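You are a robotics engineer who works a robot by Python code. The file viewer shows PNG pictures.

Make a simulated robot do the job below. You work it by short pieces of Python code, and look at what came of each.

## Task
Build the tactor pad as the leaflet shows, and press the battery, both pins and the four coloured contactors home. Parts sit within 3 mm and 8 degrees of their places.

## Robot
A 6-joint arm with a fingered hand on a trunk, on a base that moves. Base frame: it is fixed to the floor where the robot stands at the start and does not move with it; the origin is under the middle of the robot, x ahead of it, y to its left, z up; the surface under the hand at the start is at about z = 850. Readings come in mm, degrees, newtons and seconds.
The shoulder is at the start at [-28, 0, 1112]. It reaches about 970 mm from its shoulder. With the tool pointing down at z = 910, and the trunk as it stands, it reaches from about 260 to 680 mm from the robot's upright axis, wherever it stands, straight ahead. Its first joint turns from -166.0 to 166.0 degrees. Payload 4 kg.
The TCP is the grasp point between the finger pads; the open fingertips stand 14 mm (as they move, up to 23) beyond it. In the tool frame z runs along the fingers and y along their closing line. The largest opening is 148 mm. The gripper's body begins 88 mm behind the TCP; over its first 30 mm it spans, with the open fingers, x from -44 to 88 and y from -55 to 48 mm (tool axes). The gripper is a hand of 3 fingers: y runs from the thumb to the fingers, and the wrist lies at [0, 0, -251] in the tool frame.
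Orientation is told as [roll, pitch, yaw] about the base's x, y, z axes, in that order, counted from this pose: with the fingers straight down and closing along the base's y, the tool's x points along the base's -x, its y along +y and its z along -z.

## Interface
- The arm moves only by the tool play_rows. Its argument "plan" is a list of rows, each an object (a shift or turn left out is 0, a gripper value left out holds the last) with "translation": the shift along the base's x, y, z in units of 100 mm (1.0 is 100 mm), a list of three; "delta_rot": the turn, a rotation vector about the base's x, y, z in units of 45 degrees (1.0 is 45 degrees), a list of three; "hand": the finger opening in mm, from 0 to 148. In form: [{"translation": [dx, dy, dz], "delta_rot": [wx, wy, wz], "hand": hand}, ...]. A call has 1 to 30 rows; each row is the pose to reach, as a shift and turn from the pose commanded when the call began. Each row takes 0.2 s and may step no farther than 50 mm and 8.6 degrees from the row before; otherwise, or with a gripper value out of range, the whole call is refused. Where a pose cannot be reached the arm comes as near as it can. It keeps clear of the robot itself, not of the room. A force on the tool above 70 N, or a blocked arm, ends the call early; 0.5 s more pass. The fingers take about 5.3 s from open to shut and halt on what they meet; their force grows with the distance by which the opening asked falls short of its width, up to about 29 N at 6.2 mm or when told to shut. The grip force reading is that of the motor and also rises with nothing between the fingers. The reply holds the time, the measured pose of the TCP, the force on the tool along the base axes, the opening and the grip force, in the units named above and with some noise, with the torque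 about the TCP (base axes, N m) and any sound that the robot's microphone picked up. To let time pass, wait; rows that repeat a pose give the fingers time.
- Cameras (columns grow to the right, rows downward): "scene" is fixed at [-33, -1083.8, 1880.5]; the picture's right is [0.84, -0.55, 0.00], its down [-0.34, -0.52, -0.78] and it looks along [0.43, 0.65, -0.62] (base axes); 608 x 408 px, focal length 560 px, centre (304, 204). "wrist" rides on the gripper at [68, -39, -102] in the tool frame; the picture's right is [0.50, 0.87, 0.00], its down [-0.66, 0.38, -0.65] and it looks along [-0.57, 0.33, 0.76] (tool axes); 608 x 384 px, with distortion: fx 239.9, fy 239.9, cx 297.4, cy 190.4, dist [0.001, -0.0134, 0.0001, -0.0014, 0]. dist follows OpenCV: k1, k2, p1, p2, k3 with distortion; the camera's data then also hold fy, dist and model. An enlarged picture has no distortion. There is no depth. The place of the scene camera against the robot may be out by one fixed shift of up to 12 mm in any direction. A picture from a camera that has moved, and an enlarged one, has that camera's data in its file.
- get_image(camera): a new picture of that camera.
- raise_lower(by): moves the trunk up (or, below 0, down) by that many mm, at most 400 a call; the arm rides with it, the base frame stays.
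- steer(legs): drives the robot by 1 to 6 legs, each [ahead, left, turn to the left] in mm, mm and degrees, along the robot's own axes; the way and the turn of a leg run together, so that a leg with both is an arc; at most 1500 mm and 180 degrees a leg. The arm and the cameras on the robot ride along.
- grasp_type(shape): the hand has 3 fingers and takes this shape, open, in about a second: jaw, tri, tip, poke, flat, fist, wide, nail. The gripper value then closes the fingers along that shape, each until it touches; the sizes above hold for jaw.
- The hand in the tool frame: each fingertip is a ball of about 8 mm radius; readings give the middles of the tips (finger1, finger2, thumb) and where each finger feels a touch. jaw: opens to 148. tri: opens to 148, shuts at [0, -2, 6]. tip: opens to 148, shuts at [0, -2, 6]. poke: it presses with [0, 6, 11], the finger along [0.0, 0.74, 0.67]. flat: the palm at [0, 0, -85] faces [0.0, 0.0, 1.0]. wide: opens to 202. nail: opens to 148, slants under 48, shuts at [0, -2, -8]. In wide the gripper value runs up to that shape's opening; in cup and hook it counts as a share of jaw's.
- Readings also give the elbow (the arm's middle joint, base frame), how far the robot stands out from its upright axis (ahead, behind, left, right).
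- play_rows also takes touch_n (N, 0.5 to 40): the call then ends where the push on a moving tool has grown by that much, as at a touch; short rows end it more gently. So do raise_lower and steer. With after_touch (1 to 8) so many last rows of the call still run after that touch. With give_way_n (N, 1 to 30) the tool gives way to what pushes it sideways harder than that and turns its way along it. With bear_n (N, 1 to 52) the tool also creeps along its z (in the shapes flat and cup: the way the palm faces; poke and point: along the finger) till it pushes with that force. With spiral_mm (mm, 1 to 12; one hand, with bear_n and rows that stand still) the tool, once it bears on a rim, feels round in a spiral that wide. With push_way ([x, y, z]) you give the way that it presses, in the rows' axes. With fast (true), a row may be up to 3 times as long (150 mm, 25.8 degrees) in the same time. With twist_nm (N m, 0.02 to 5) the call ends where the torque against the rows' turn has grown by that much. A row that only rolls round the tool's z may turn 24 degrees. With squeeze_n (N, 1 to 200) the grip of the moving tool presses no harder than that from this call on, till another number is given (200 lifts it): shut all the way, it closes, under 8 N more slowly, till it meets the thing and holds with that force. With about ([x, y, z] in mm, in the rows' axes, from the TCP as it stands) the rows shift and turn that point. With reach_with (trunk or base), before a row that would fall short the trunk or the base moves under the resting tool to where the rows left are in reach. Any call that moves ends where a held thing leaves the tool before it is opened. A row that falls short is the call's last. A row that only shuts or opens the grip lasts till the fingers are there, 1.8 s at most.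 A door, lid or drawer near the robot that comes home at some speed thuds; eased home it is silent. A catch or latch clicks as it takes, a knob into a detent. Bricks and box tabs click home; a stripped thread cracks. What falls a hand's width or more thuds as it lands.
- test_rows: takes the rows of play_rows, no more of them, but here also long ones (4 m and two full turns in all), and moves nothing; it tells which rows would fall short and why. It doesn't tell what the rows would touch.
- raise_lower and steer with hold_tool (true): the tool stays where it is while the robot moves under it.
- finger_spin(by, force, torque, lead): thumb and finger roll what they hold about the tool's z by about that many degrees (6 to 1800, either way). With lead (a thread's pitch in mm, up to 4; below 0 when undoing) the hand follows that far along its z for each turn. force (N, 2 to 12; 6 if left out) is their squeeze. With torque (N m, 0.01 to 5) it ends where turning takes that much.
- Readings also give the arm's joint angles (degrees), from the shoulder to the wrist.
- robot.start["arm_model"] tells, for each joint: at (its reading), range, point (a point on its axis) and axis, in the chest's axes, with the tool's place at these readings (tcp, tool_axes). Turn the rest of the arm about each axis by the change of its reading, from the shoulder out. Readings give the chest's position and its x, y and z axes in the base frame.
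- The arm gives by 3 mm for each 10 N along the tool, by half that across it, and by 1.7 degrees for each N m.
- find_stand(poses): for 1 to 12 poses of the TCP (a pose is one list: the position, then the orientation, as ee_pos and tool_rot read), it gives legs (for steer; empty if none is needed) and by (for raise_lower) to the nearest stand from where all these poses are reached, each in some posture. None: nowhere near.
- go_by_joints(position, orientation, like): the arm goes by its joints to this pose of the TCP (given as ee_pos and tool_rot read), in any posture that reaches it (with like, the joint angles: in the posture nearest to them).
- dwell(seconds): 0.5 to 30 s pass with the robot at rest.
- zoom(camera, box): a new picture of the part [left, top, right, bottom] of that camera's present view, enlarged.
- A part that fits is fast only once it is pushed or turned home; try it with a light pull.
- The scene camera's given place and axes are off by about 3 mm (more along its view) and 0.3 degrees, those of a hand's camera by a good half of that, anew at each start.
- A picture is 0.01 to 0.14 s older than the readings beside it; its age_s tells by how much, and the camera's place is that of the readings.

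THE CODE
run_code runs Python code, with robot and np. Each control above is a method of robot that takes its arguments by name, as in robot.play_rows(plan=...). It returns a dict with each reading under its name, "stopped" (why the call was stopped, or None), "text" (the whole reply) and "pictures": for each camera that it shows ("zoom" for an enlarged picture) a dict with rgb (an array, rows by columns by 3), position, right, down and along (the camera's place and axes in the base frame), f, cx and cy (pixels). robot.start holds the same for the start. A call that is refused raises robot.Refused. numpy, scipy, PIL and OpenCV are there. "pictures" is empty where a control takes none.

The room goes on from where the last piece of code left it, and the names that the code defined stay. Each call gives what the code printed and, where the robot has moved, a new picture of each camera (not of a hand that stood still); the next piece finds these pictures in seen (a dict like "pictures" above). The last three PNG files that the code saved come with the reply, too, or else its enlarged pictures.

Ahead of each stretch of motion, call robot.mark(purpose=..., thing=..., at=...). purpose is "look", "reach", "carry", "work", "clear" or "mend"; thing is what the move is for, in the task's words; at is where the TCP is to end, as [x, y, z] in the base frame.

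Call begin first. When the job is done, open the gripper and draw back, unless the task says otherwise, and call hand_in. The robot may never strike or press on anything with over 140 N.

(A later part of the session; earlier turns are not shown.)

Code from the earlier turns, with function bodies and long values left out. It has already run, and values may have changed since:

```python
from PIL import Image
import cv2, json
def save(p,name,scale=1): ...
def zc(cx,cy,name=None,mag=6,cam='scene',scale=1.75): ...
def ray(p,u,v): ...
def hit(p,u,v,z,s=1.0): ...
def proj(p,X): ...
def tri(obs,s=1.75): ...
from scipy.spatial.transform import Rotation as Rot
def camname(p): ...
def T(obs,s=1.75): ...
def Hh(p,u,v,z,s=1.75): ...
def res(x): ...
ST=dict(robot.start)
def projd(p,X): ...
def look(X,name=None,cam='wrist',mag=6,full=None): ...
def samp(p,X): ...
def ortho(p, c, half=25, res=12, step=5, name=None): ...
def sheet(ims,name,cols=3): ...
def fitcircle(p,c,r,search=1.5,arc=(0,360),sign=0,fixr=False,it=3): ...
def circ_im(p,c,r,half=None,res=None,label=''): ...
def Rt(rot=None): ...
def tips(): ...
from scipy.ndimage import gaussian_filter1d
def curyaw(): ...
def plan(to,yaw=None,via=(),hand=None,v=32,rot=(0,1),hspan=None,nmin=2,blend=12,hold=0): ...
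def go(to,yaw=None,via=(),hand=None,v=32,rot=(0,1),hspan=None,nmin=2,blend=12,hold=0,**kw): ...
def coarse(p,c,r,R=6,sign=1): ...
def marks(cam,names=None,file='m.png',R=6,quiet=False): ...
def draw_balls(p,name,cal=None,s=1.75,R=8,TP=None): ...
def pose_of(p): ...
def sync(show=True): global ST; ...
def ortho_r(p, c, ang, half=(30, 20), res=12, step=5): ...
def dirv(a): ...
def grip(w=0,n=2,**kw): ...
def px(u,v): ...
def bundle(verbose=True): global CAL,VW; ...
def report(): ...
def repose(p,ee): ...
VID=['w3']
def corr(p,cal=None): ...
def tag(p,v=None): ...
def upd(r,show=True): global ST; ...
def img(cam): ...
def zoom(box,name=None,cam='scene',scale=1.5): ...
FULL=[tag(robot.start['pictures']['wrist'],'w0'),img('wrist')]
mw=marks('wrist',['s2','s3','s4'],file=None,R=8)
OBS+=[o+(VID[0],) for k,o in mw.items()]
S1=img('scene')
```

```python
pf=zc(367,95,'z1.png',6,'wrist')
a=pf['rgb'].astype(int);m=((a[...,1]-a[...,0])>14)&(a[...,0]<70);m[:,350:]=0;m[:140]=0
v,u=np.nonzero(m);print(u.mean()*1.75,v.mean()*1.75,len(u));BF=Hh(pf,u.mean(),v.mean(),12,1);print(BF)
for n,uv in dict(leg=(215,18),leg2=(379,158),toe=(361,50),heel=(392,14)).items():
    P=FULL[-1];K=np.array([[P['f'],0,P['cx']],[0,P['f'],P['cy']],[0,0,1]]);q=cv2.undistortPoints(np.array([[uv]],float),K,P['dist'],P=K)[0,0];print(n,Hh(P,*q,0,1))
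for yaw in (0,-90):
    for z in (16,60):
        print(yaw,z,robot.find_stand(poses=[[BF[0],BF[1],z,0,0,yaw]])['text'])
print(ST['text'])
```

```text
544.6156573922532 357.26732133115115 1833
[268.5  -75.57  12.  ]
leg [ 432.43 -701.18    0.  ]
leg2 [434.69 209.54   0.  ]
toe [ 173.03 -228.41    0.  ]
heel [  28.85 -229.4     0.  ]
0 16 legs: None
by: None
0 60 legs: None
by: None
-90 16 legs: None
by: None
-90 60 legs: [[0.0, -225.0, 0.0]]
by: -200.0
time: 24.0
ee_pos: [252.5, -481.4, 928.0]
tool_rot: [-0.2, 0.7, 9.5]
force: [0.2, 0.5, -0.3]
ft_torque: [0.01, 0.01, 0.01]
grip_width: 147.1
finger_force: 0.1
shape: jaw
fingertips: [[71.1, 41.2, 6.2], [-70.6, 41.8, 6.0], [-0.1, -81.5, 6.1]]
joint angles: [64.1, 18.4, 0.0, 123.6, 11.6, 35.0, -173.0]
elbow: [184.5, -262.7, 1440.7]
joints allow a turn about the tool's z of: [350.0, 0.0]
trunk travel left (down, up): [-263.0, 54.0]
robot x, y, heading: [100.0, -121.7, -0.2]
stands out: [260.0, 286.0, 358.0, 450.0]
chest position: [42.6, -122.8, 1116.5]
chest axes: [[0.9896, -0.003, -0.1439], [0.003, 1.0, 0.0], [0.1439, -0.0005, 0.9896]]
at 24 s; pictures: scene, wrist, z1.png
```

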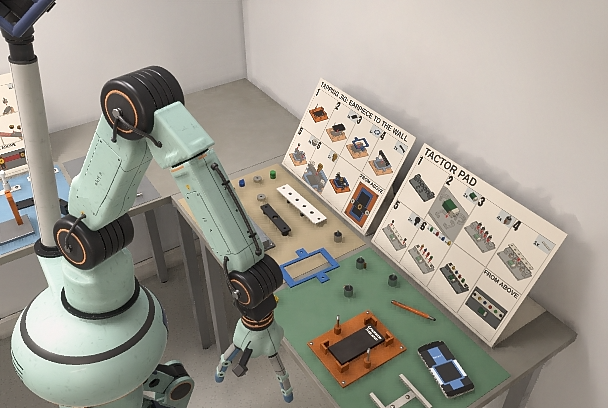

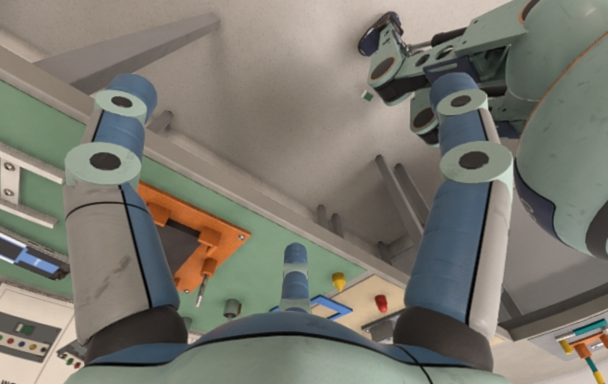

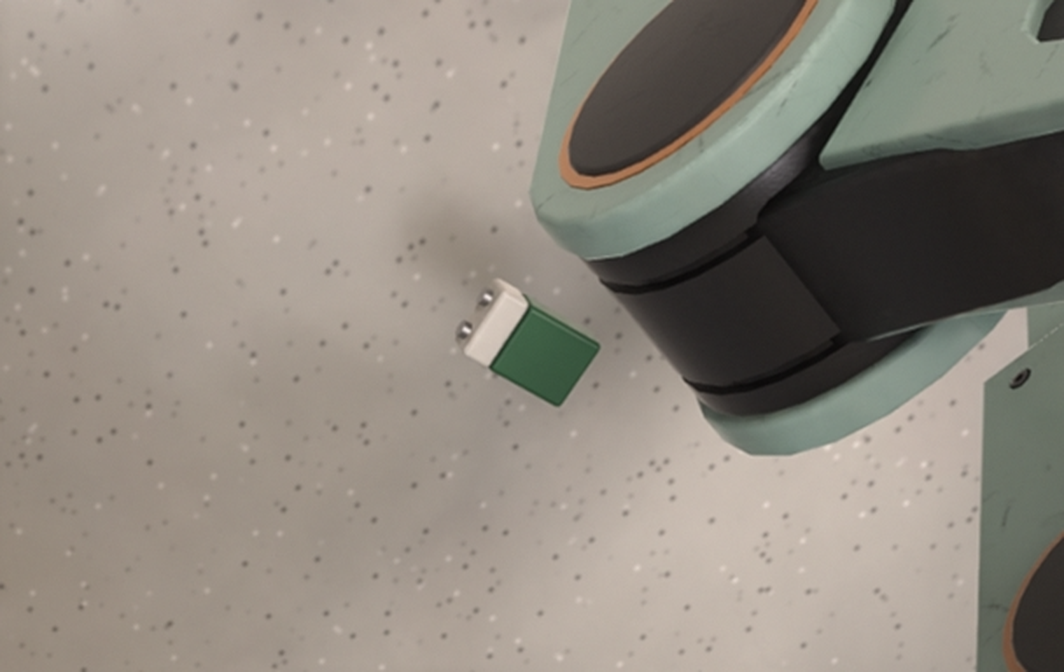

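```python
print(pf['f'])
ims=[]
for z in (17,100,200):
    c=Hh(pf,532,345,z);ims.append(ortho(pf,c,36,6,10));print(z,c,np.linalg.norm(Hh(pf,486,297,z)-Hh(pf,463,332,z)))
sheet(ims,'z1.png')
zc(390,70,'z2.png',3,'wrist')
```

```text
1425.8
17 [268.18 -85.7   17.  ] 15.118706217020291
100 [ 262.   -121.92  100.  ] 13.884665990869323
200 [ 254.56 -165.56  200.  ] 12.397870537675463
at 24 s; pictures: z1.png, z2.png
```

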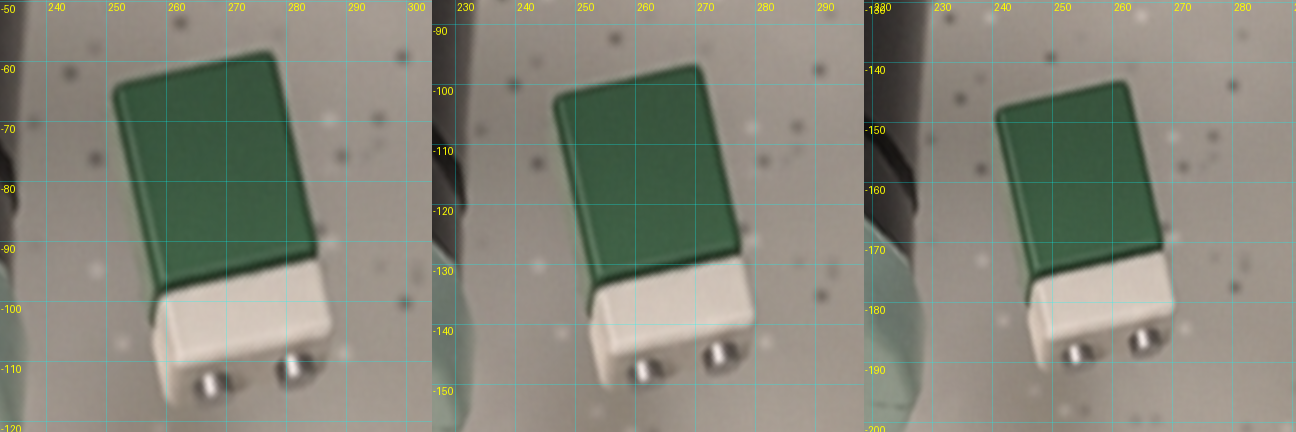

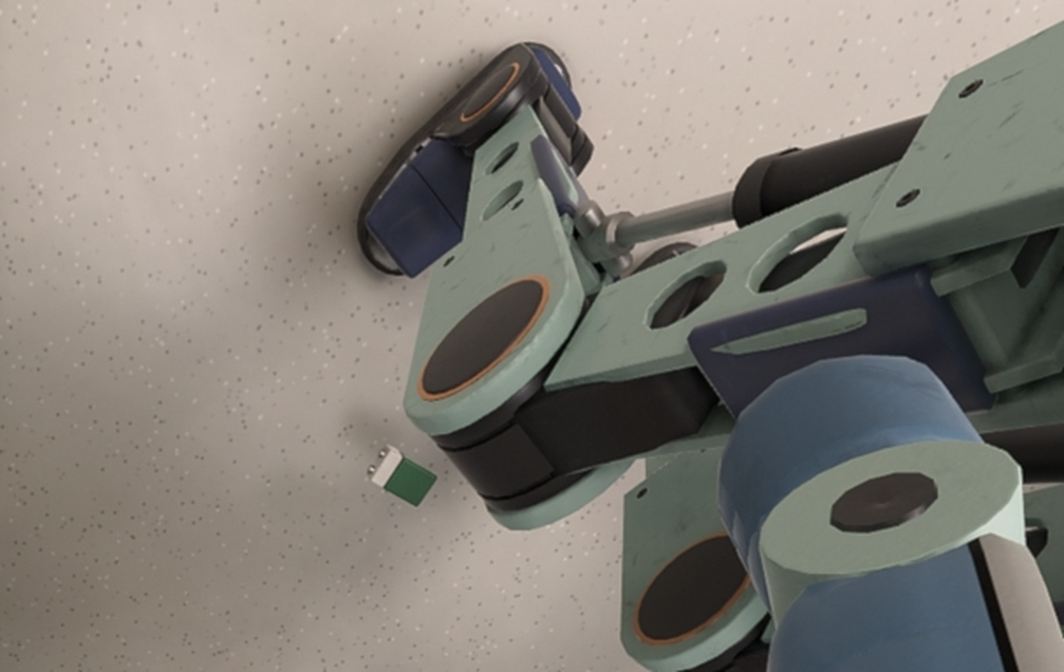

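```python
import time
print('shadow',Hh(pf,440,230,0),'bat',Hh(pf,532,345,79))
def orient(zdir,roll):
    # tool pointing along zdir, turned by roll about the upright before leaning
    z=np.array(zdir,float);z/=np.linalg.norm(z);ax=np.cross([0,0,-1],z);s=np.linalg.norm(ax)
    Rl=Rot.from_rotvec(ax/s*np.arctan2(s,-z[2])) if s>1e-9 else Rot.identity()
    return (Rl*Rot.from_euler('z',roll,degrees=True))
for tilt,az in [(0,0),(15,180),(30,180),(45,180),(60,180),(30,-90),(30,-135)]:
    zd=np.sin(np.radians(tilt))*dirv(az)+[0,0,-np.cos(np.radians(tilt))]
    t=time.time();e=orient(zd,-90).as_euler('xyz',degrees=True)
    r=robot.find_stand(poses=[[263,-113,78,*e]]);print(tilt,az,r['text'].replace('\n',' '),round(time.time()-t,1))
```

```text
shadow [ 263.36 -141.18    0.  ] bat [ 263.57 -112.76   79.  ]
0 0 legs: [[75.0, -300.0, 0.0]] by: -200.0 0.6
15 180 legs: None by: None 0.5
30 180 legs: None by: None 0.6
45 180 legs: None by: None 0.3
60 180 legs: None by: None 0.2
30 -90 legs: None by: None 0.5
30 -135 legs: None by: None 0.4
at 24 s; pictures: scene, wrist
```

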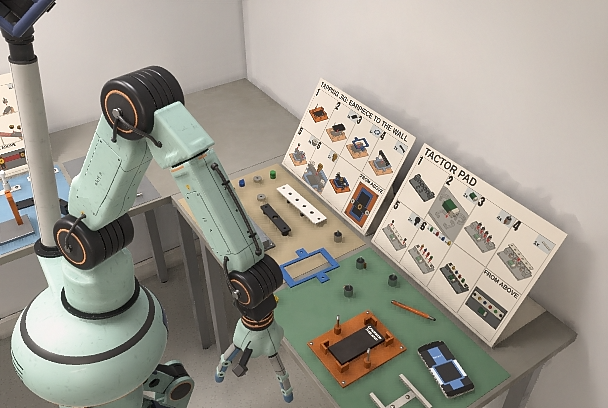

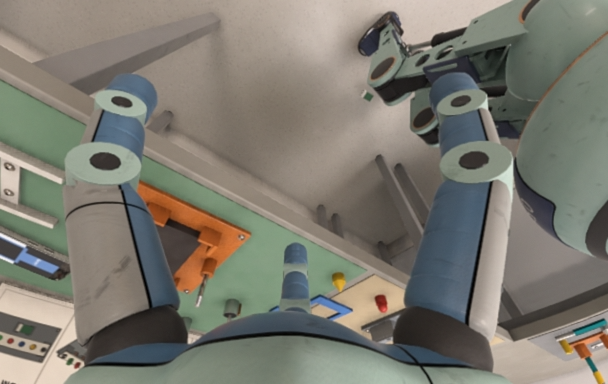

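```python
for rel in [(0,300),(0,-300),(100,300),(100,-300),(150,-280),(-50,-300),(30,-340),(200,-250),(350,0)]:
    for z in (60,40,25,15):
        r=robot.find_stand(poses=[[100+rel[0],-121.7+rel[1],z,0,0,-120]])
        L=r.get('legs')
        print(rel,z,r['text'].replace('\n',' '), '' if not L else (rel[0]-L[0][0],rel[1]-L[0][1]))
        if L is None: break
```

```text
(0, 300) 60 legs: None by: None 
(0, -300) 60 legs: None by: None 
(100, 300) 60 legs: None by: None 
(100, -300) 60 legs: None by: None 
(150, -280) 60 legs: None by: None 
(-50, -300) 60 legs: None by: None 
(30, -340) 60 legs: [[-225.0, -525.0, 0.0]] by: -200.0 (255.0, 185.0)
(30, -340) 40 legs: None by: None 
(200, -250) 60 legs: None by: None 
(350, 0) 60 legs: [[75.0, -150.0, 0.0]] by: -200.0 (275.0, 150.0)
(350, 0) 40 legs: None by: None
at 24 s; pictures: scene, wrist
```

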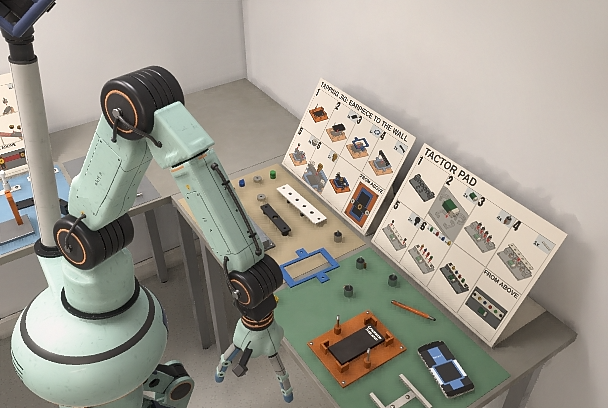

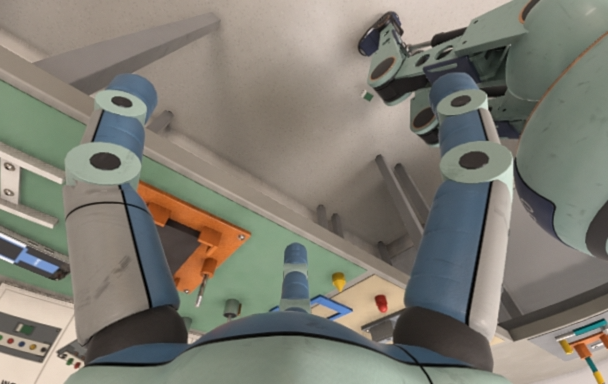

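```python
robot.mark(purpose='mend',thing='battery',at=[82,-481,928])
r=upd(robot.steer(legs=[[-170,0,0]]));print(r['robot x, y, heading'])
save(img('wrist'),'z1.png',2)
```

```text
time: 26.0 | ee_pos: [86.6, -482.5, 930.1] | tool_rot: [-0.2, 0.7, 9.4] | force: [-0.3, 0.4, 0.2] | ft_torque: [-0.03, 0.01, -0.01] | grip_width: 147.1 | finger_force: 0.0 | fingertips: [[71.1, 41.2, 6.2], [-70.6, 41.8, 6.0], [-0.1, -81.5, 6.1]]
[-75.1, -121.3, -0.4]
at 26 s; pictures: scene, wrist, z1.png
```

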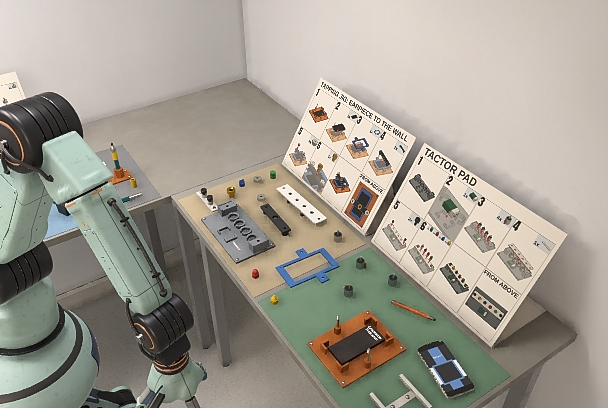

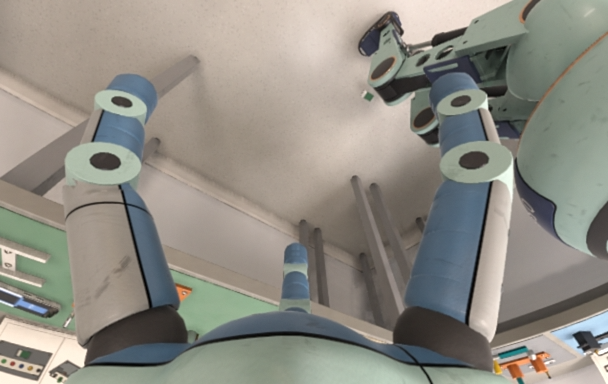

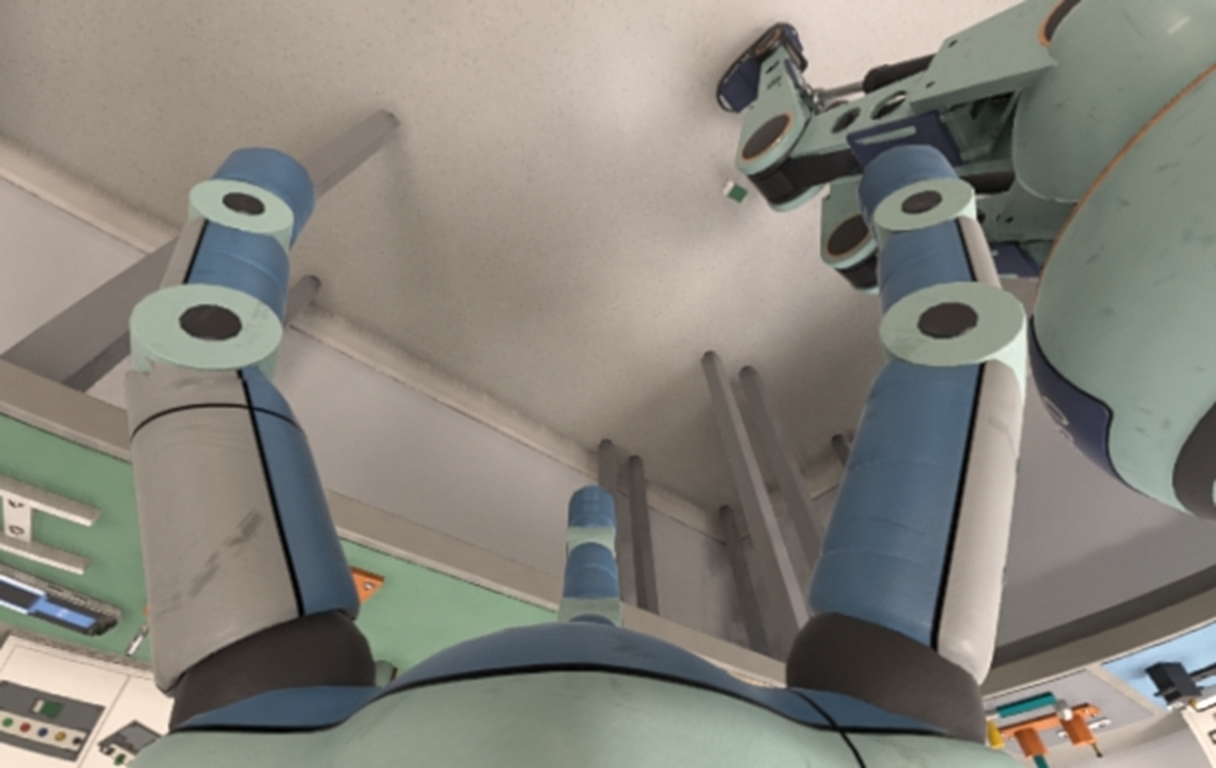

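```python
pf2=zc(367,95,'z1.png',6,'wrist');print(Hh(pf2,532,345,79))
def rowto(pos,R):
    Rc=Rot.from_euler('xyz',ST['tool_rot'],degrees=True)
    return {'translation':((np.array(pos)-ST['ee_pos'])/100).tolist(),'delta_rot':((R*Rc.inv()).as_rotvec(degrees=True)/45).tolist()}
def lean(tilt,az,roll): return orient(np.sin(np.radians(tilt))*dirv(az)+[0,0,-np.cos(np.radians(tilt))],roll)
RB=np.array([-75.1,-121.3,0])
for rel,tilt,az in [((163,9,80),0,0),((163,9,80),20,180),((163,9,80),40,180),((200,9,80),20,180),((250,9,80),0,180),((250,9,80),20,180),((300,9,80),0,180),((300,9,20),0,180),((250,200,20),0,180)]:
    print(rel,tilt,robot.test_rows(plan=[rowto(RB+rel,lean(tilt,az,-90))])['text'].split('\n')[0])
```

```text
[  98.47 -112.96   79.  ]
(163, 9, 80) 0 would fall short: row 1 (row 1: joint 6 at its end (1 is at the shoulder); short by 771.0 mm and 82.0 degrees; no clear posture reaches the last pose from here; with reach_with the robot looks for a place from which the rows are in reach)
(163, 9, 80) 20 would fall short: row 1 (row 1: joint 6 at its end (1 is at the shoulder); short by 723.0 mm and 78.0 degrees; no clear posture reaches the last pose from here; with reach_with the robot looks for a place from which the rows are in reach)
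(163, 9, 80) 40 would fall short: row 1 (row 1: the arm would meet the robot's body; short by 274.0 mm and 31.0 degrees; no clear posture reaches the last pose from here; with reach_with the robot looks for a place from which the rows are in reach)
(200, 9, 80) 20 would fall short: row 1 (row 1: joint 6 at its end (1 is at the shoulder); short by 720.0 mm and 78.0 degrees; no clear posture reaches the last pose from here; with reach_with the robot looks for a place from which the rows are in reach)
(250, 9, 80) 0 would fall short: row 1 (row 1: joint 6 at its end (1 is at the shoulder); short by 761.0 mm and 81.0 degrees; no clear posture reaches the last pose from here; with reach_with the robot looks for a place from which the rows are in reach)
(250, 9, 80) 20 would fall short: row 1 (row 1: joint 6 at its end (1 is at the shoulder); short by 270.0 mm and 30.0 degrees; the last pose is in reach with the trunk moved by -250.0 mm; with reach_with the robot looks for a place from which the rows are in reach)
(300, 9, 80) 0 would fall short: row 1 (row 1: joint 6 at its end (1 is at the shoulder); short by 754.0 mm and 79.0 degrees; no clear posture reaches the last pose from here; with reach_with the robot looks for a place from which the rows are in reach)
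(300, 9, 20) 0 would fall short: row 1 (row 1: joint 6 at its end (1 is at the shoulder); short by 808.0 mm and 81.0 degrees; no clear posture reaches the last pose from here; with reach_with the robot looks for a place from which the rows are in reach)
(250, 200, 20) 0 would fall short: row 1 (row 1: joint 6 at its end (1 is at the shoulder); short by 916.0 mm and 84.0 degrees; no clear posture reaches the last pose from here; with reach_with the robot looks for a place from which the rows are in reach)
at 26 s; pictures: scene, wrist, z1.png
```

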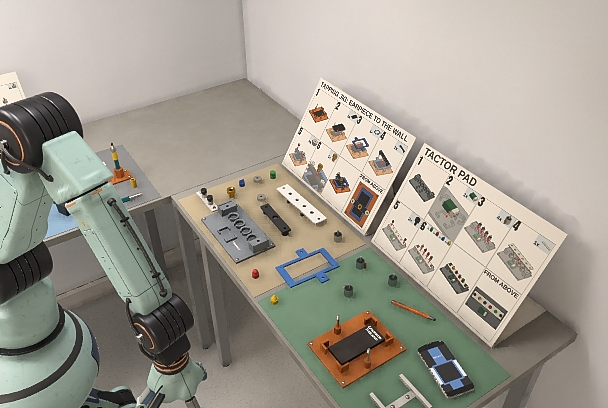

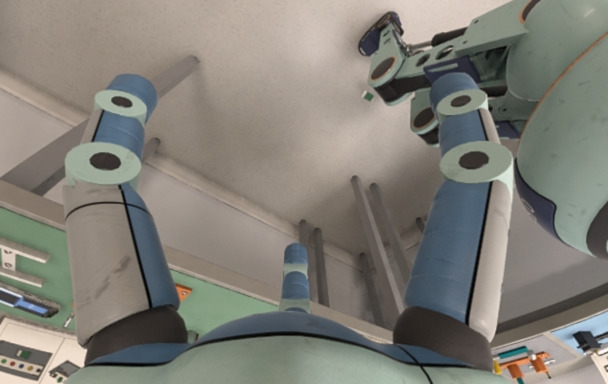

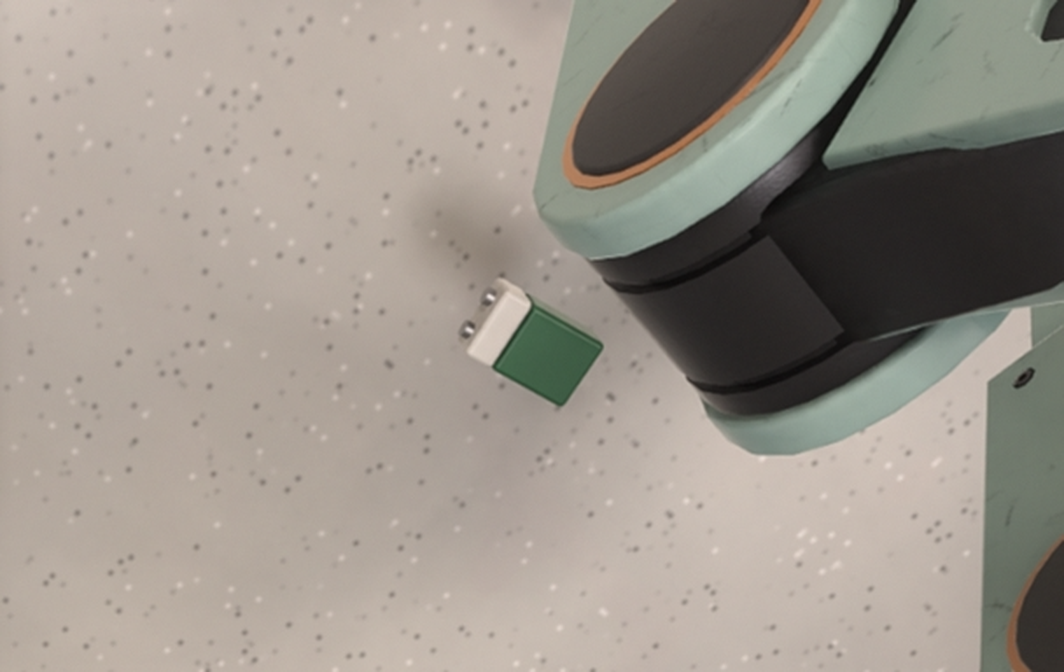

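```python
print(ST['chest position'],ST['chest axes'],ST['stands out'])
import re
def feas(rel,R):
    t=robot.test_rows(plan=[rowto(RB+rel,R)])['text'].split('\n')[0]
    if 'every row' in t: return 'OK'
    m=re.search(r'trunk moved by (-?[\d.]+)',t)
    if m: return '%d'%float(m.group(1))
    if 'no clear posture' in t: return '.'
    return t[60:]
t0=time.time()
for z in (80,110):
  for tilt in (10,20,25,30,35,40,45,50):
    print(z,tilt,[feas((x,9,z),lean(tilt,180,-90)) for x in (170,190,210,230,250,280)])
print(time.time()-t0)
```

```text
[-124.9, -122.0, 1116.1] [[0.9895, -0.003, -0.1443], [0.003, 1.0, 0.0], [0.1443, -0.0004, 0.9895]] [260.0, 286.0, 358.0, 450.0]
80 10 ['.', '.', '.', '.', '.', '.']
80 20 ['.', '.', '.', '.', '-250', '-250']
80 25 ['.', '.', '.', '.', '-250', '-250']
80 30 ['.', '.', '.', '.', '-250', '-250']
80 35 ['.', '.', '.', '.', '-250', '-250']
80 40 ['.', '.', '.', '.', '-250', '.']
80 45 ['.', '.', '.', '.', '.', '.']
80 50 ['.', '.', '.', '.', '.', '.']
110 10 ['.', '.', '.', '.', '-200', '-200']
110 20 ['.', '.', '.', '.', '-200', '-250']
110 25 ['.', '.', '.', '.', '-250', '-250']
110 30 ['.', '.', '.', '.', '-250', '-250']
110 35 ['.', '.', '.', '.', '-250', '-250']
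110 40 ['.', '.', '.', '.', '-250', '-250']
110 45 ['.', '.', '.', '.', '-250', '.']
110 50 ['.', '.', '.', '.', '.', '.']
76.63339734077454
at 26 s; pictures: scene, wrist
```

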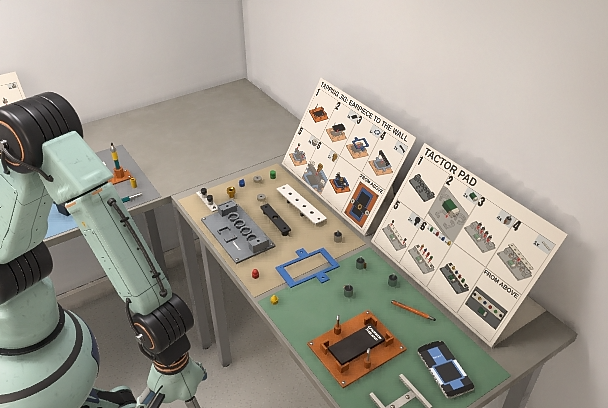

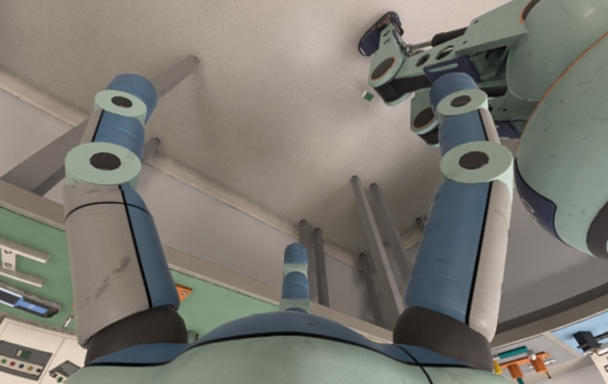

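```python
tgt=RB+[340,-280,450]
rows,_=plan(tgt,-150,via=[RB+[300,-350,750]],hand=14,blend=60,v=40)
t=robot.test_rows(plan=rows)['text'];print(len(rows),t)
if 'every row' in t:
    robot.mark(purpose='mend',thing='battery',at=(tgt-[0,0,263]).tolist())
    r=go(tgt,-150,via=[RB+[300,-350,750]],hand=14,blend=60,v=40);print(r['elbow'],r['joint angles'],r['stands out'])
```

```text
22 every row is in reach
fingertips at the last pose, as now bent (base frame): [[345.0, -400.0, 444.0], [222.0, -471.0, 444.0], [223.0, -329.0, 444.0]]
time: 30.9 | ee_pos: [263.7, -401.3, 449.7] | tool_rot: [0.0, 0.2, -150.2] | force: [-0.3, 1.2, -1.2] | ft_torque: [0.0, 0.03, 0.01] | grip_width: 14.7 | finger_force: 0.1 | fingertips: [[13.3, 6.9, 5.6], [-12.4, 6.5, 6.1], [0.1, -15.0, 6.5]]
[208.8, -328.7, 1037.7] [33.8, 89.0, 0.0, 76.3, 32.1, 9.0, -5.3] [395.0, 286.0, 358.0, 333.0]
at 31 s; pictures: scene, wrist
```

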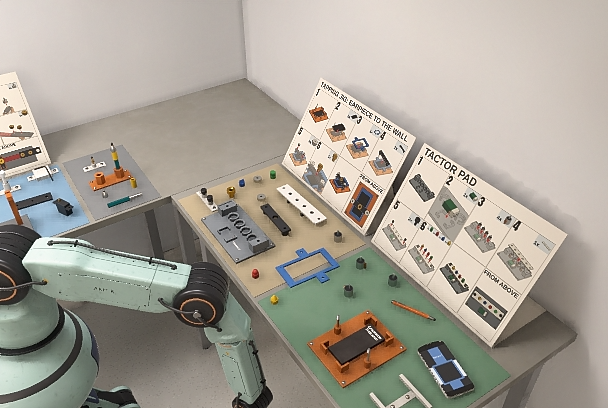

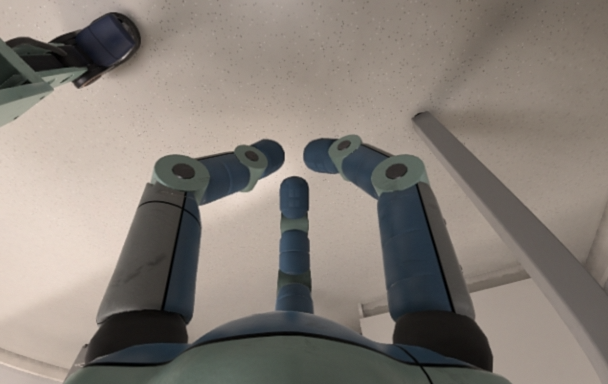

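```python
t0=time.time()
for roll in (-150,-90):
 for z in (90,):
  for tilt in (20,30,40):
    print(roll,z,tilt,[feas((x,9,z),lean(tilt,180,roll)) for x in (150,165,180,195,210,230)])
print(time.time()-t0,ST['chest position'],ST['robot x, y, heading'])
```

```text
-150 90 20 ['.', '.', '.', '.', '.', '.']
-150 90 30 ['.', '.', '.', '.', '.', '.']
-150 90 40 ['.', '.', '.', '.', '.', '.']
-90 90 20 ['.', '.', '.', '.', '.', '.']
-90 90 30 ['.', '.', '.', '.', '.', '.']
-90 90 40 ['.', '.', '.', '.', '.', '.']
30.813167095184326 [-126.4, -122.0, 1117.2] [-75.4, -121.3, -0.4]
at 31 s; pictures: scene, wrist
```

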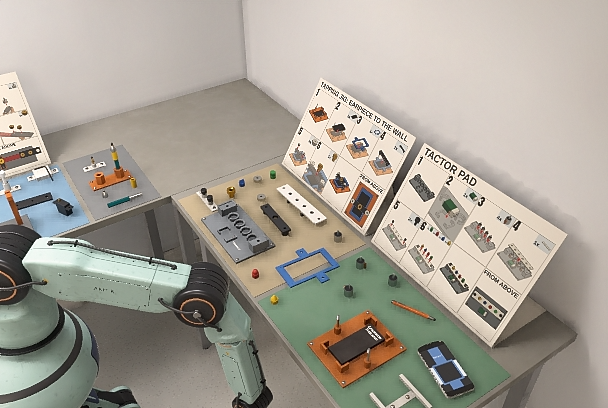

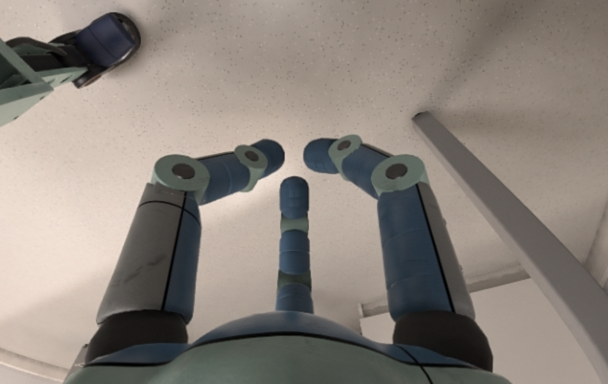

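```python
r=upd(robot.raise_lower(by=-110));print(r['elbow'],r['stands out'],r['chest position'],r['chest axes'])
if r['stands out'][0]<405 and not r['stopped']:
    r=upd(robot.raise_lower(by=-153));print(r['elbow'],r['stands out'],r['chest position'],r['chest axes'],r['trunk travel left (down, up)'])
```

```text
time: 32.8 | ee_pos: [263.8, -400.2, 339.6] | tool_rot: [-0.1, 0.1, -150.1] | force: [-0.4, 0.4, -0.2] | ft_torque: [0.0, 0.02, 0.02] | grip_width: 14.7 | finger_force: 0.1 | fingertips: [[13.3, 6.9, 5.6], [-12.4, 6.5, 6.1], [0.1, -15.0, 6.5]]
[202.6, -322.1, 926.2] [396.0, 315.0, 358.0, 332.0] [-136.0, -122.8, 1012.1] [[0.9809, -0.0029, -0.1943], [0.003, 1.0, 0.0], [0.1943, -0.0006, 0.9809]]
time: 35.1 | ee_pos: [264.0, -399.9, 186.2] | tool_rot: [-0.1, 0.1, -150.2] | force: [0.4, -0.7, -0.4] | ft_torque: [0.01, 0.03, 0.03] | grip_width: 14.7 | finger_force: 0.1 | fingertips: [[13.3, 6.9, 5.6], [-12.4, 6.5, 6.1], [0.1, -15.0, 6.5]]
[228.3, -324.5, 775.9] [398.0, 307.0, 358.0, 332.0] [-111.1, -121.7, 858.4] [[0.9702, -0.0029, -0.2423], [0.003, 1.0, 0.0], [0.2423, -0.0007, 0.9702]] [0.0, 317.0]
at 35 s; pictures: scene, wrist
```

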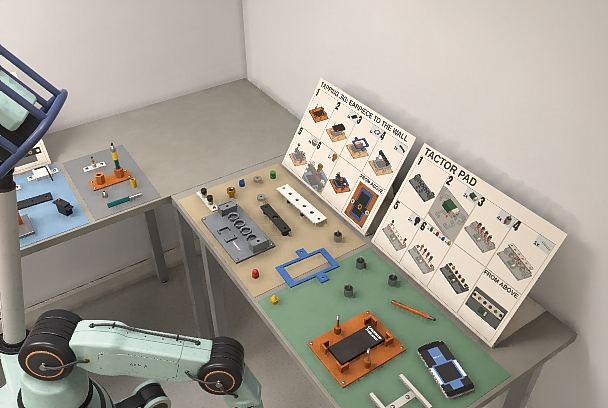

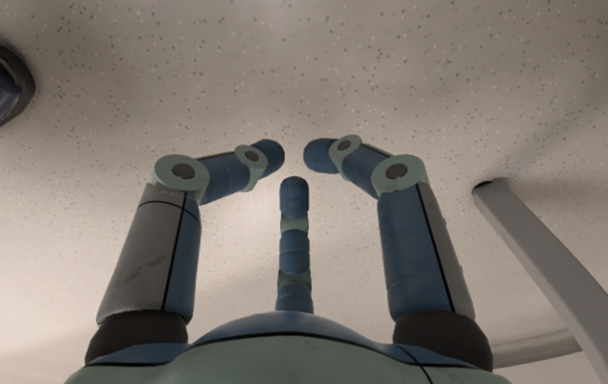

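```python
def tpath(ps):
    t=robot.test_rows(plan=[rowto(RB+np.array(p),R) for p,R in ps])['text'].split('\n')[0]
    return re.sub(r'; with reach_with.*?reach\)','',t)[:230]
for roll in (-150,-90,-210):
  for tilt in (15,30,42):
    R=lean(tilt,180,roll)
    print(roll,tilt,tpath([((330,-100,130),lean(tilt*.7,180,roll)),((280,9,110),R),((168,9,95),R)]))
```

```text
-150 15 would fall short: row 3 (row 3: the arm would meet the robot's body; short by 99.0 mm and 0.0 degrees; no clear posture reaches the last pose from here; it does with the base -141.0 mm ahead and 141.0 to the left
-150 30 would fall short: row 3 (row 3: the arm would meet the robot's body; short by 101.0 mm and 0.0 degrees; no clear posture reaches the last pose from here; it does with the base 318.0 mm ahead and 318.0 to the left
-150 42 would fall short: row 3 (row 3: the arm would meet the robot's body; short by 105.0 mm and 0.0 degrees; no clear posture reaches the last pose from here; it does with the base 318.0 mm ahead and 318.0 to the left
-90 15 would fall short: row 3 (row 3: the arm would meet the robot's body; short by 103.0 mm and 0.0 degrees; no clear posture reaches the last pose from here; it does with the base -141.0 mm ahead and 141.0 to the left
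-90 30 would fall short: row 3 (row 3: the arm would meet the robot's body; short by 105.0 mm and 0.0 degrees; no clear posture reaches the last pose from here; it does with the base 318.0 mm ahead and 318.0 to the left
-90 42 would fall short: row 3 (row 3: the arm would meet the robot's body; short by 108.0 mm and 0.0 degrees; no clear posture reaches the last pose from here; it does with the base 318.0 mm ahead and 318.0 to the left
-210 15 would fall short: row 3 (row 3: the arm would meet the robot's body; short by 103.0 mm and 0.0 degrees; no clear posture reaches the last pose from here; it does with the base -141.0 mm ahead and 141.0 to the left
-210 30 would fall short: row 3 (row 3: the arm would meet the robot's body; short by 105.0 mm and 0.0 degrees; no clear posture reaches the last pose from here; it does with the base 318.0 mm ahead and 318.0 to the left
-210 42 would fall short: row 3 (row 3: the arm would meet the robot's body; short by 108.0 mm and 0.0 degrees; no clear posture reaches the last pose from here; it does with the base 318.0 mm ahead and 318.0 to the left
at 35 s; pictures: scene, wrist
```

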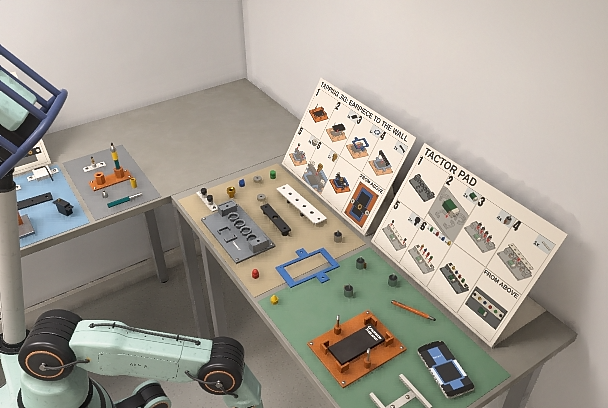

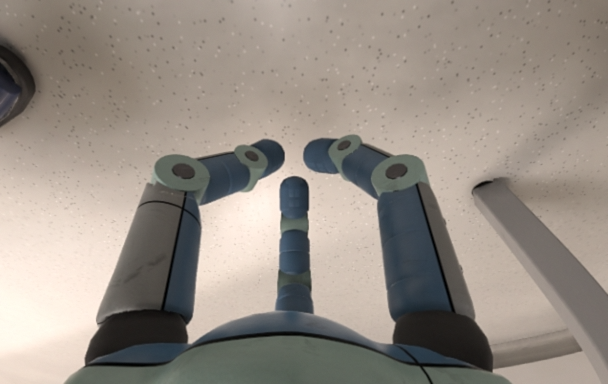

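```python
def short(ps):
    t=robot.test_rows(plan=[rowto(RB+np.array(p),R) for p,R in ps])['text'].split('\n')[0]
    if 'every row' in t: return 'ok'
    m=re.search(r'\(row (\d+): ([^;]*); short by ([\d.]+) mm and ([\d.]+)',t)
    return '%s:%s:%s/%s'%(m.group(1),m.group(2)[-12:],m.group(3),m.group(4)) if m else t[:100]
for tilt in (0,30,55):
    R=lean(tilt,180,-150)
    print(tilt,[(z,short([((360,-100,max(z,150)),lean(tilt*.7,180,-150)),((360,9,z),R),((100,9,z),R)])) for z in (20,50,80,110,140,180,230)])
```

```text
0 [(20, '2:this posture:61.0/0.0'), (50, '3:he shoulder):219.0/2.0'), (80, '3:he shoulder):230.0/2.0'), (110, '3:he shoulder):241.0/2.0'), (140, '3:he shoulder):253.0/2.0'), (180, '3:he shoulder):264.0/2.0'), (230, '3:he shoulder):264.0/2.0')]
30 [(20, '2:he shoulder):78.0/4.0'), (50, '2:he shoulder):53.0/3.0'), (80, '2:he shoulder):21.0/2.0'), (110, "3:robot's body:168.0/0.0"), (140, "3:robot's body:54.0/0.0"), (180, "3:robot's body:82.0/0.0"), (230, "3:robot's body:114.0/0.0")]
55 [(20, '1:is stretched:9.0/2.0'), (50, '1:is stretched:9.0/2.0'), (80, '1:is stretched:9.0/2.0'), (110, '1:is stretched:9.0/2.0'), (140, '1:is stretched:9.0/2.0'), (180, '2:is stretched:86.0/13.0'), (230, '2:is stretched:29.0/4.0')]
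at 35 s; pictures: scene, wrist
```

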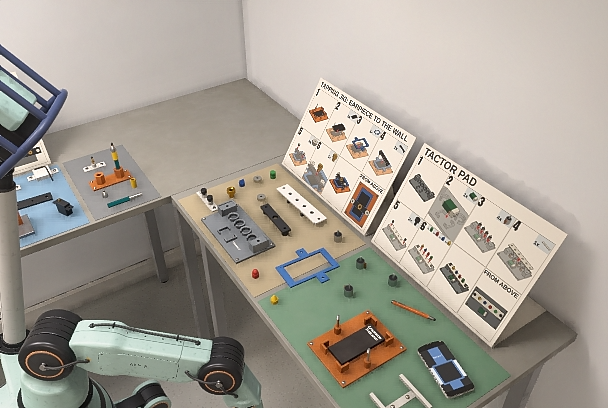

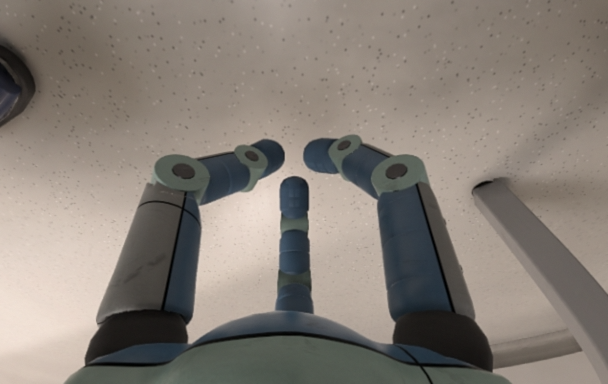

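```python
for roll in (-150,-90,-210,-30):
    out=[]
    for tilt in (20,25,30,35,40,48):
        R=lean(tilt,180,roll)
        out.append((tilt,short([((330,-100,170),lean(tilt*.6,180,roll)),((270,9,160),R),((175,9,150),R),((175,9,50),R)])))
    print(roll,out)
```

```text
-150 [(20, "3:robot's body:6.0/0.0"), (25, "4:robot's body:64.0/0.0"), (30, "4:robot's body:66.0/0.0"), (35, "4:robot's body:66.0/0.0"), (40, "4:robot's body:67.0/0.0"), (48, "4:robot's body:72.0/0.0")]
-90 [(20, "3:robot's body:54.0/0.0"), (25, "3:robot's body:41.0/0.0"), (30, "3:robot's body:29.0/0.0"), (35, "3:robot's body:18.0/0.0"), (40, "3:robot's body:6.0/0.0"), (48, "4:robot's body:59.0/0.0")]
-210 [(20, "3:robot's body:4.0/0.0"), (25, "4:robot's body:61.0/0.0"), (30, "4:robot's body:61.0/0.0"), (35, "4:robot's body:61.0/0.0"), (40, "4:robot's body:61.0/0.0"), (48, "4:robot's body:61.0/0.0")]
-30 [(20, "3:robot's body:25.0/0.0"), (25, "3:robot's body:19.0/0.0"), (30, "3:robot's body:9.0/0.0"), (35, "4:robot's body:62.0/0.0"), (40, "4:robot's body:64.0/0.0"), (48, "4:robot's body:68.0/0.0")]
at 35 s; pictures: scene, wrist
```

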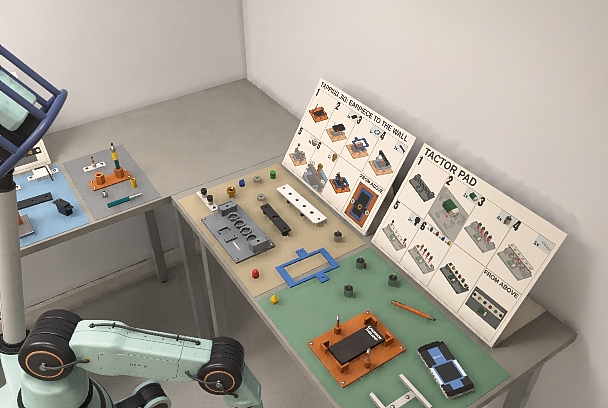

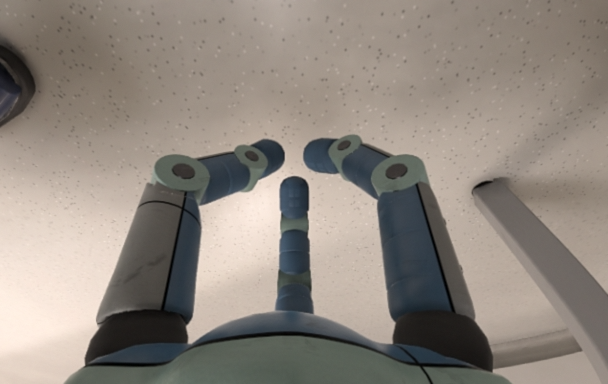

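```python
from scipy.spatial.transform import Slerp
def planR(ps,v=30,blend=15,hand=None,hspan=None,hold=0,nmin=2):
    p0=np.array(ST['ee_pos'],float);Rc=Rot.from_euler('xyz',ST['tool_rot'],degrees=True)
    W=np.array([p0]+[p for p,R in ps],float);Rs=[Rc]
    for p,R in ps: Rs.append(Rs[-1] if R is None else R)
    seg=[max(np.linalg.norm(W[i+1]-W[i])/v,np.degrees((Rs[i+1]*Rs[i].inv()).magnitude())/8.2,1e-4) for i in range(len(ps))]
    L=np.r_[0,np.cumsum(seg)];s=np.linspace(0,L[-1],401);P=np.stack([np.interp(s,L,W[:,i]) for i in range(3)],1)
    if len(ps)>1 and blend:
        E=np.vstack([2*P[0]-P[:0:-1],P,2*P[-1]-P[-2::-1]]);P=gaussian_filter1d(E,blend/v/L[-1]*400,axis=0)[400:801]
    sl=Slerp(L,Rot.concatenate(Rs));a=.2;n=int(max(nmin,np.ceil(L[-1]/(1-a))));t=np.arange(1,n+1)/n
    u=np.clip(np.where(t<a,t*t/(2*a),np.where(t>1-a,1-a-(1-t)**2/(2*a),t-a/2))/(1-a),0,1);rows=[]
    for ti,ui in zip(t,u):
        row=rowto([np.interp(ui*L[-1],s,P[:,j]) for j in range(3)],sl(min(ui*L[-1],L[-1])))
        if hand is not None and (hspan is None or ti>=hspan): row['hand']=float(hand)
        rows.append(row)
    return rows+[dict(rows[-1]) for _ in range(hold)]
def goR(ps,v=30,blend=15,hand=None,hspan=None,hold=0,nmin=2,check=True,**kw):
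    rows=planR(ps,v,blend,hand,hspan,hold,nmin)
    if check:
        t=robot.test_rows(plan=rows)['text']
        assert 'every row' in t,t
    r=upd(robot.play_rows(plan=rows,**kw));return r
robot.mark(purpose='mend',thing='battery',at=(RB+[225,9,145]).tolist())
r=goR([(RB+[330,-120,170],lean(14,180,-175)),(RB+[225,9,145],lean(30,180,-210))],blend=30);print(r['elbow'],r['stands out'],r['joint angles'])
save(img('wrist'),'z1.png',2)
```

```text
time: 38.3 | ee_pos: [150.4, -112.7, 146.1] | tool_rot: [16.0, -25.4, 146.6] | force: [-0.9, -0.3, -0.1] | ft_torque: [-0.01, -0.02, 0.05] | grip_width: 14.8 | finger_force: 0.1 | fingertips: [[13.3, 6.9, 5.6], [-12.4, 6.5, 6.1], [0.1, -15.0, 6.5]]
[270.9, -114.4, 712.7] [417.0, 307.0, 358.0, 260.0] [-1.3, 92.0, 0.0, 79.4, 0.2, 24.4, 120.7]
at 38 s; pictures: scene, wrist, z1.png
```

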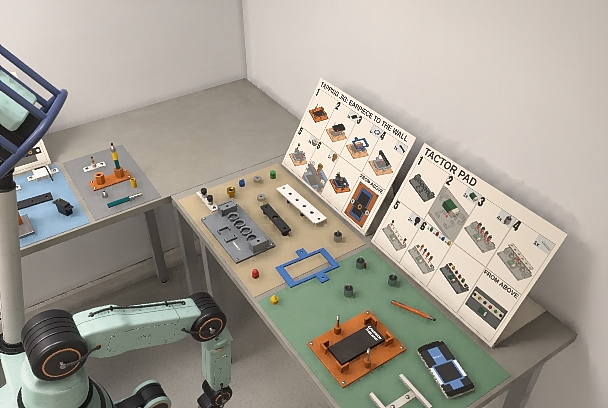

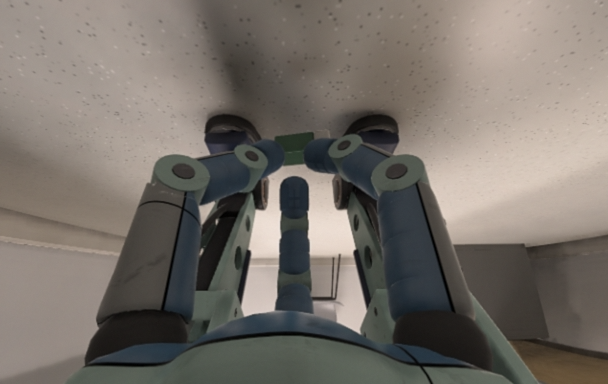

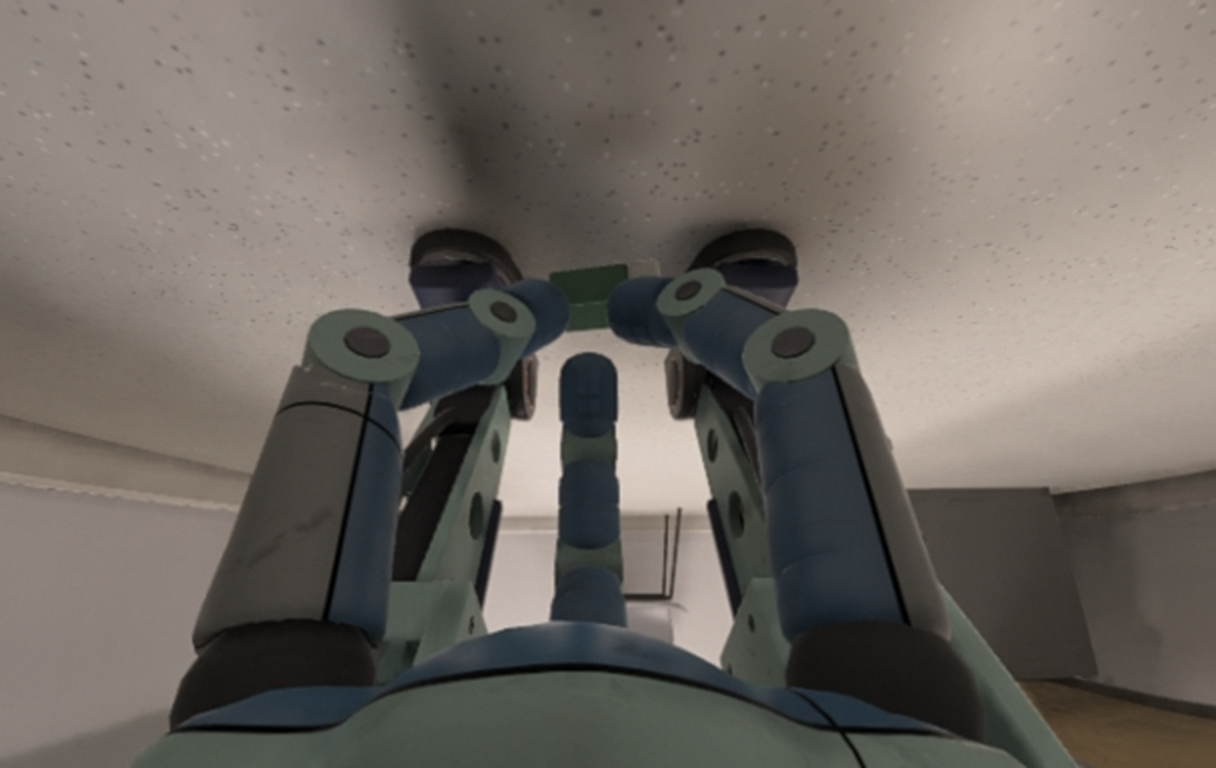

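```python
pg=zc(300,150,None,6,'wrist')
def savegain(p,name,g=2.0,s=1.75): Image.fromarray(np.clip(np.asarray(p['rgb'])*float(g),0,255).astype(np.uint8)).resize((int(608*s),int(p['rgb'].shape[0]*s)),Image.LANCZOS).save(name)
savegain(pg,'z1.png',2.5)
Image.fromarray(pf2['rgb'][140:250,250:360]).resize((880,880),Image.LANCZOS).save('z2.png')
```

```text
at 38 s; pictures: z1.png, z2.png
```

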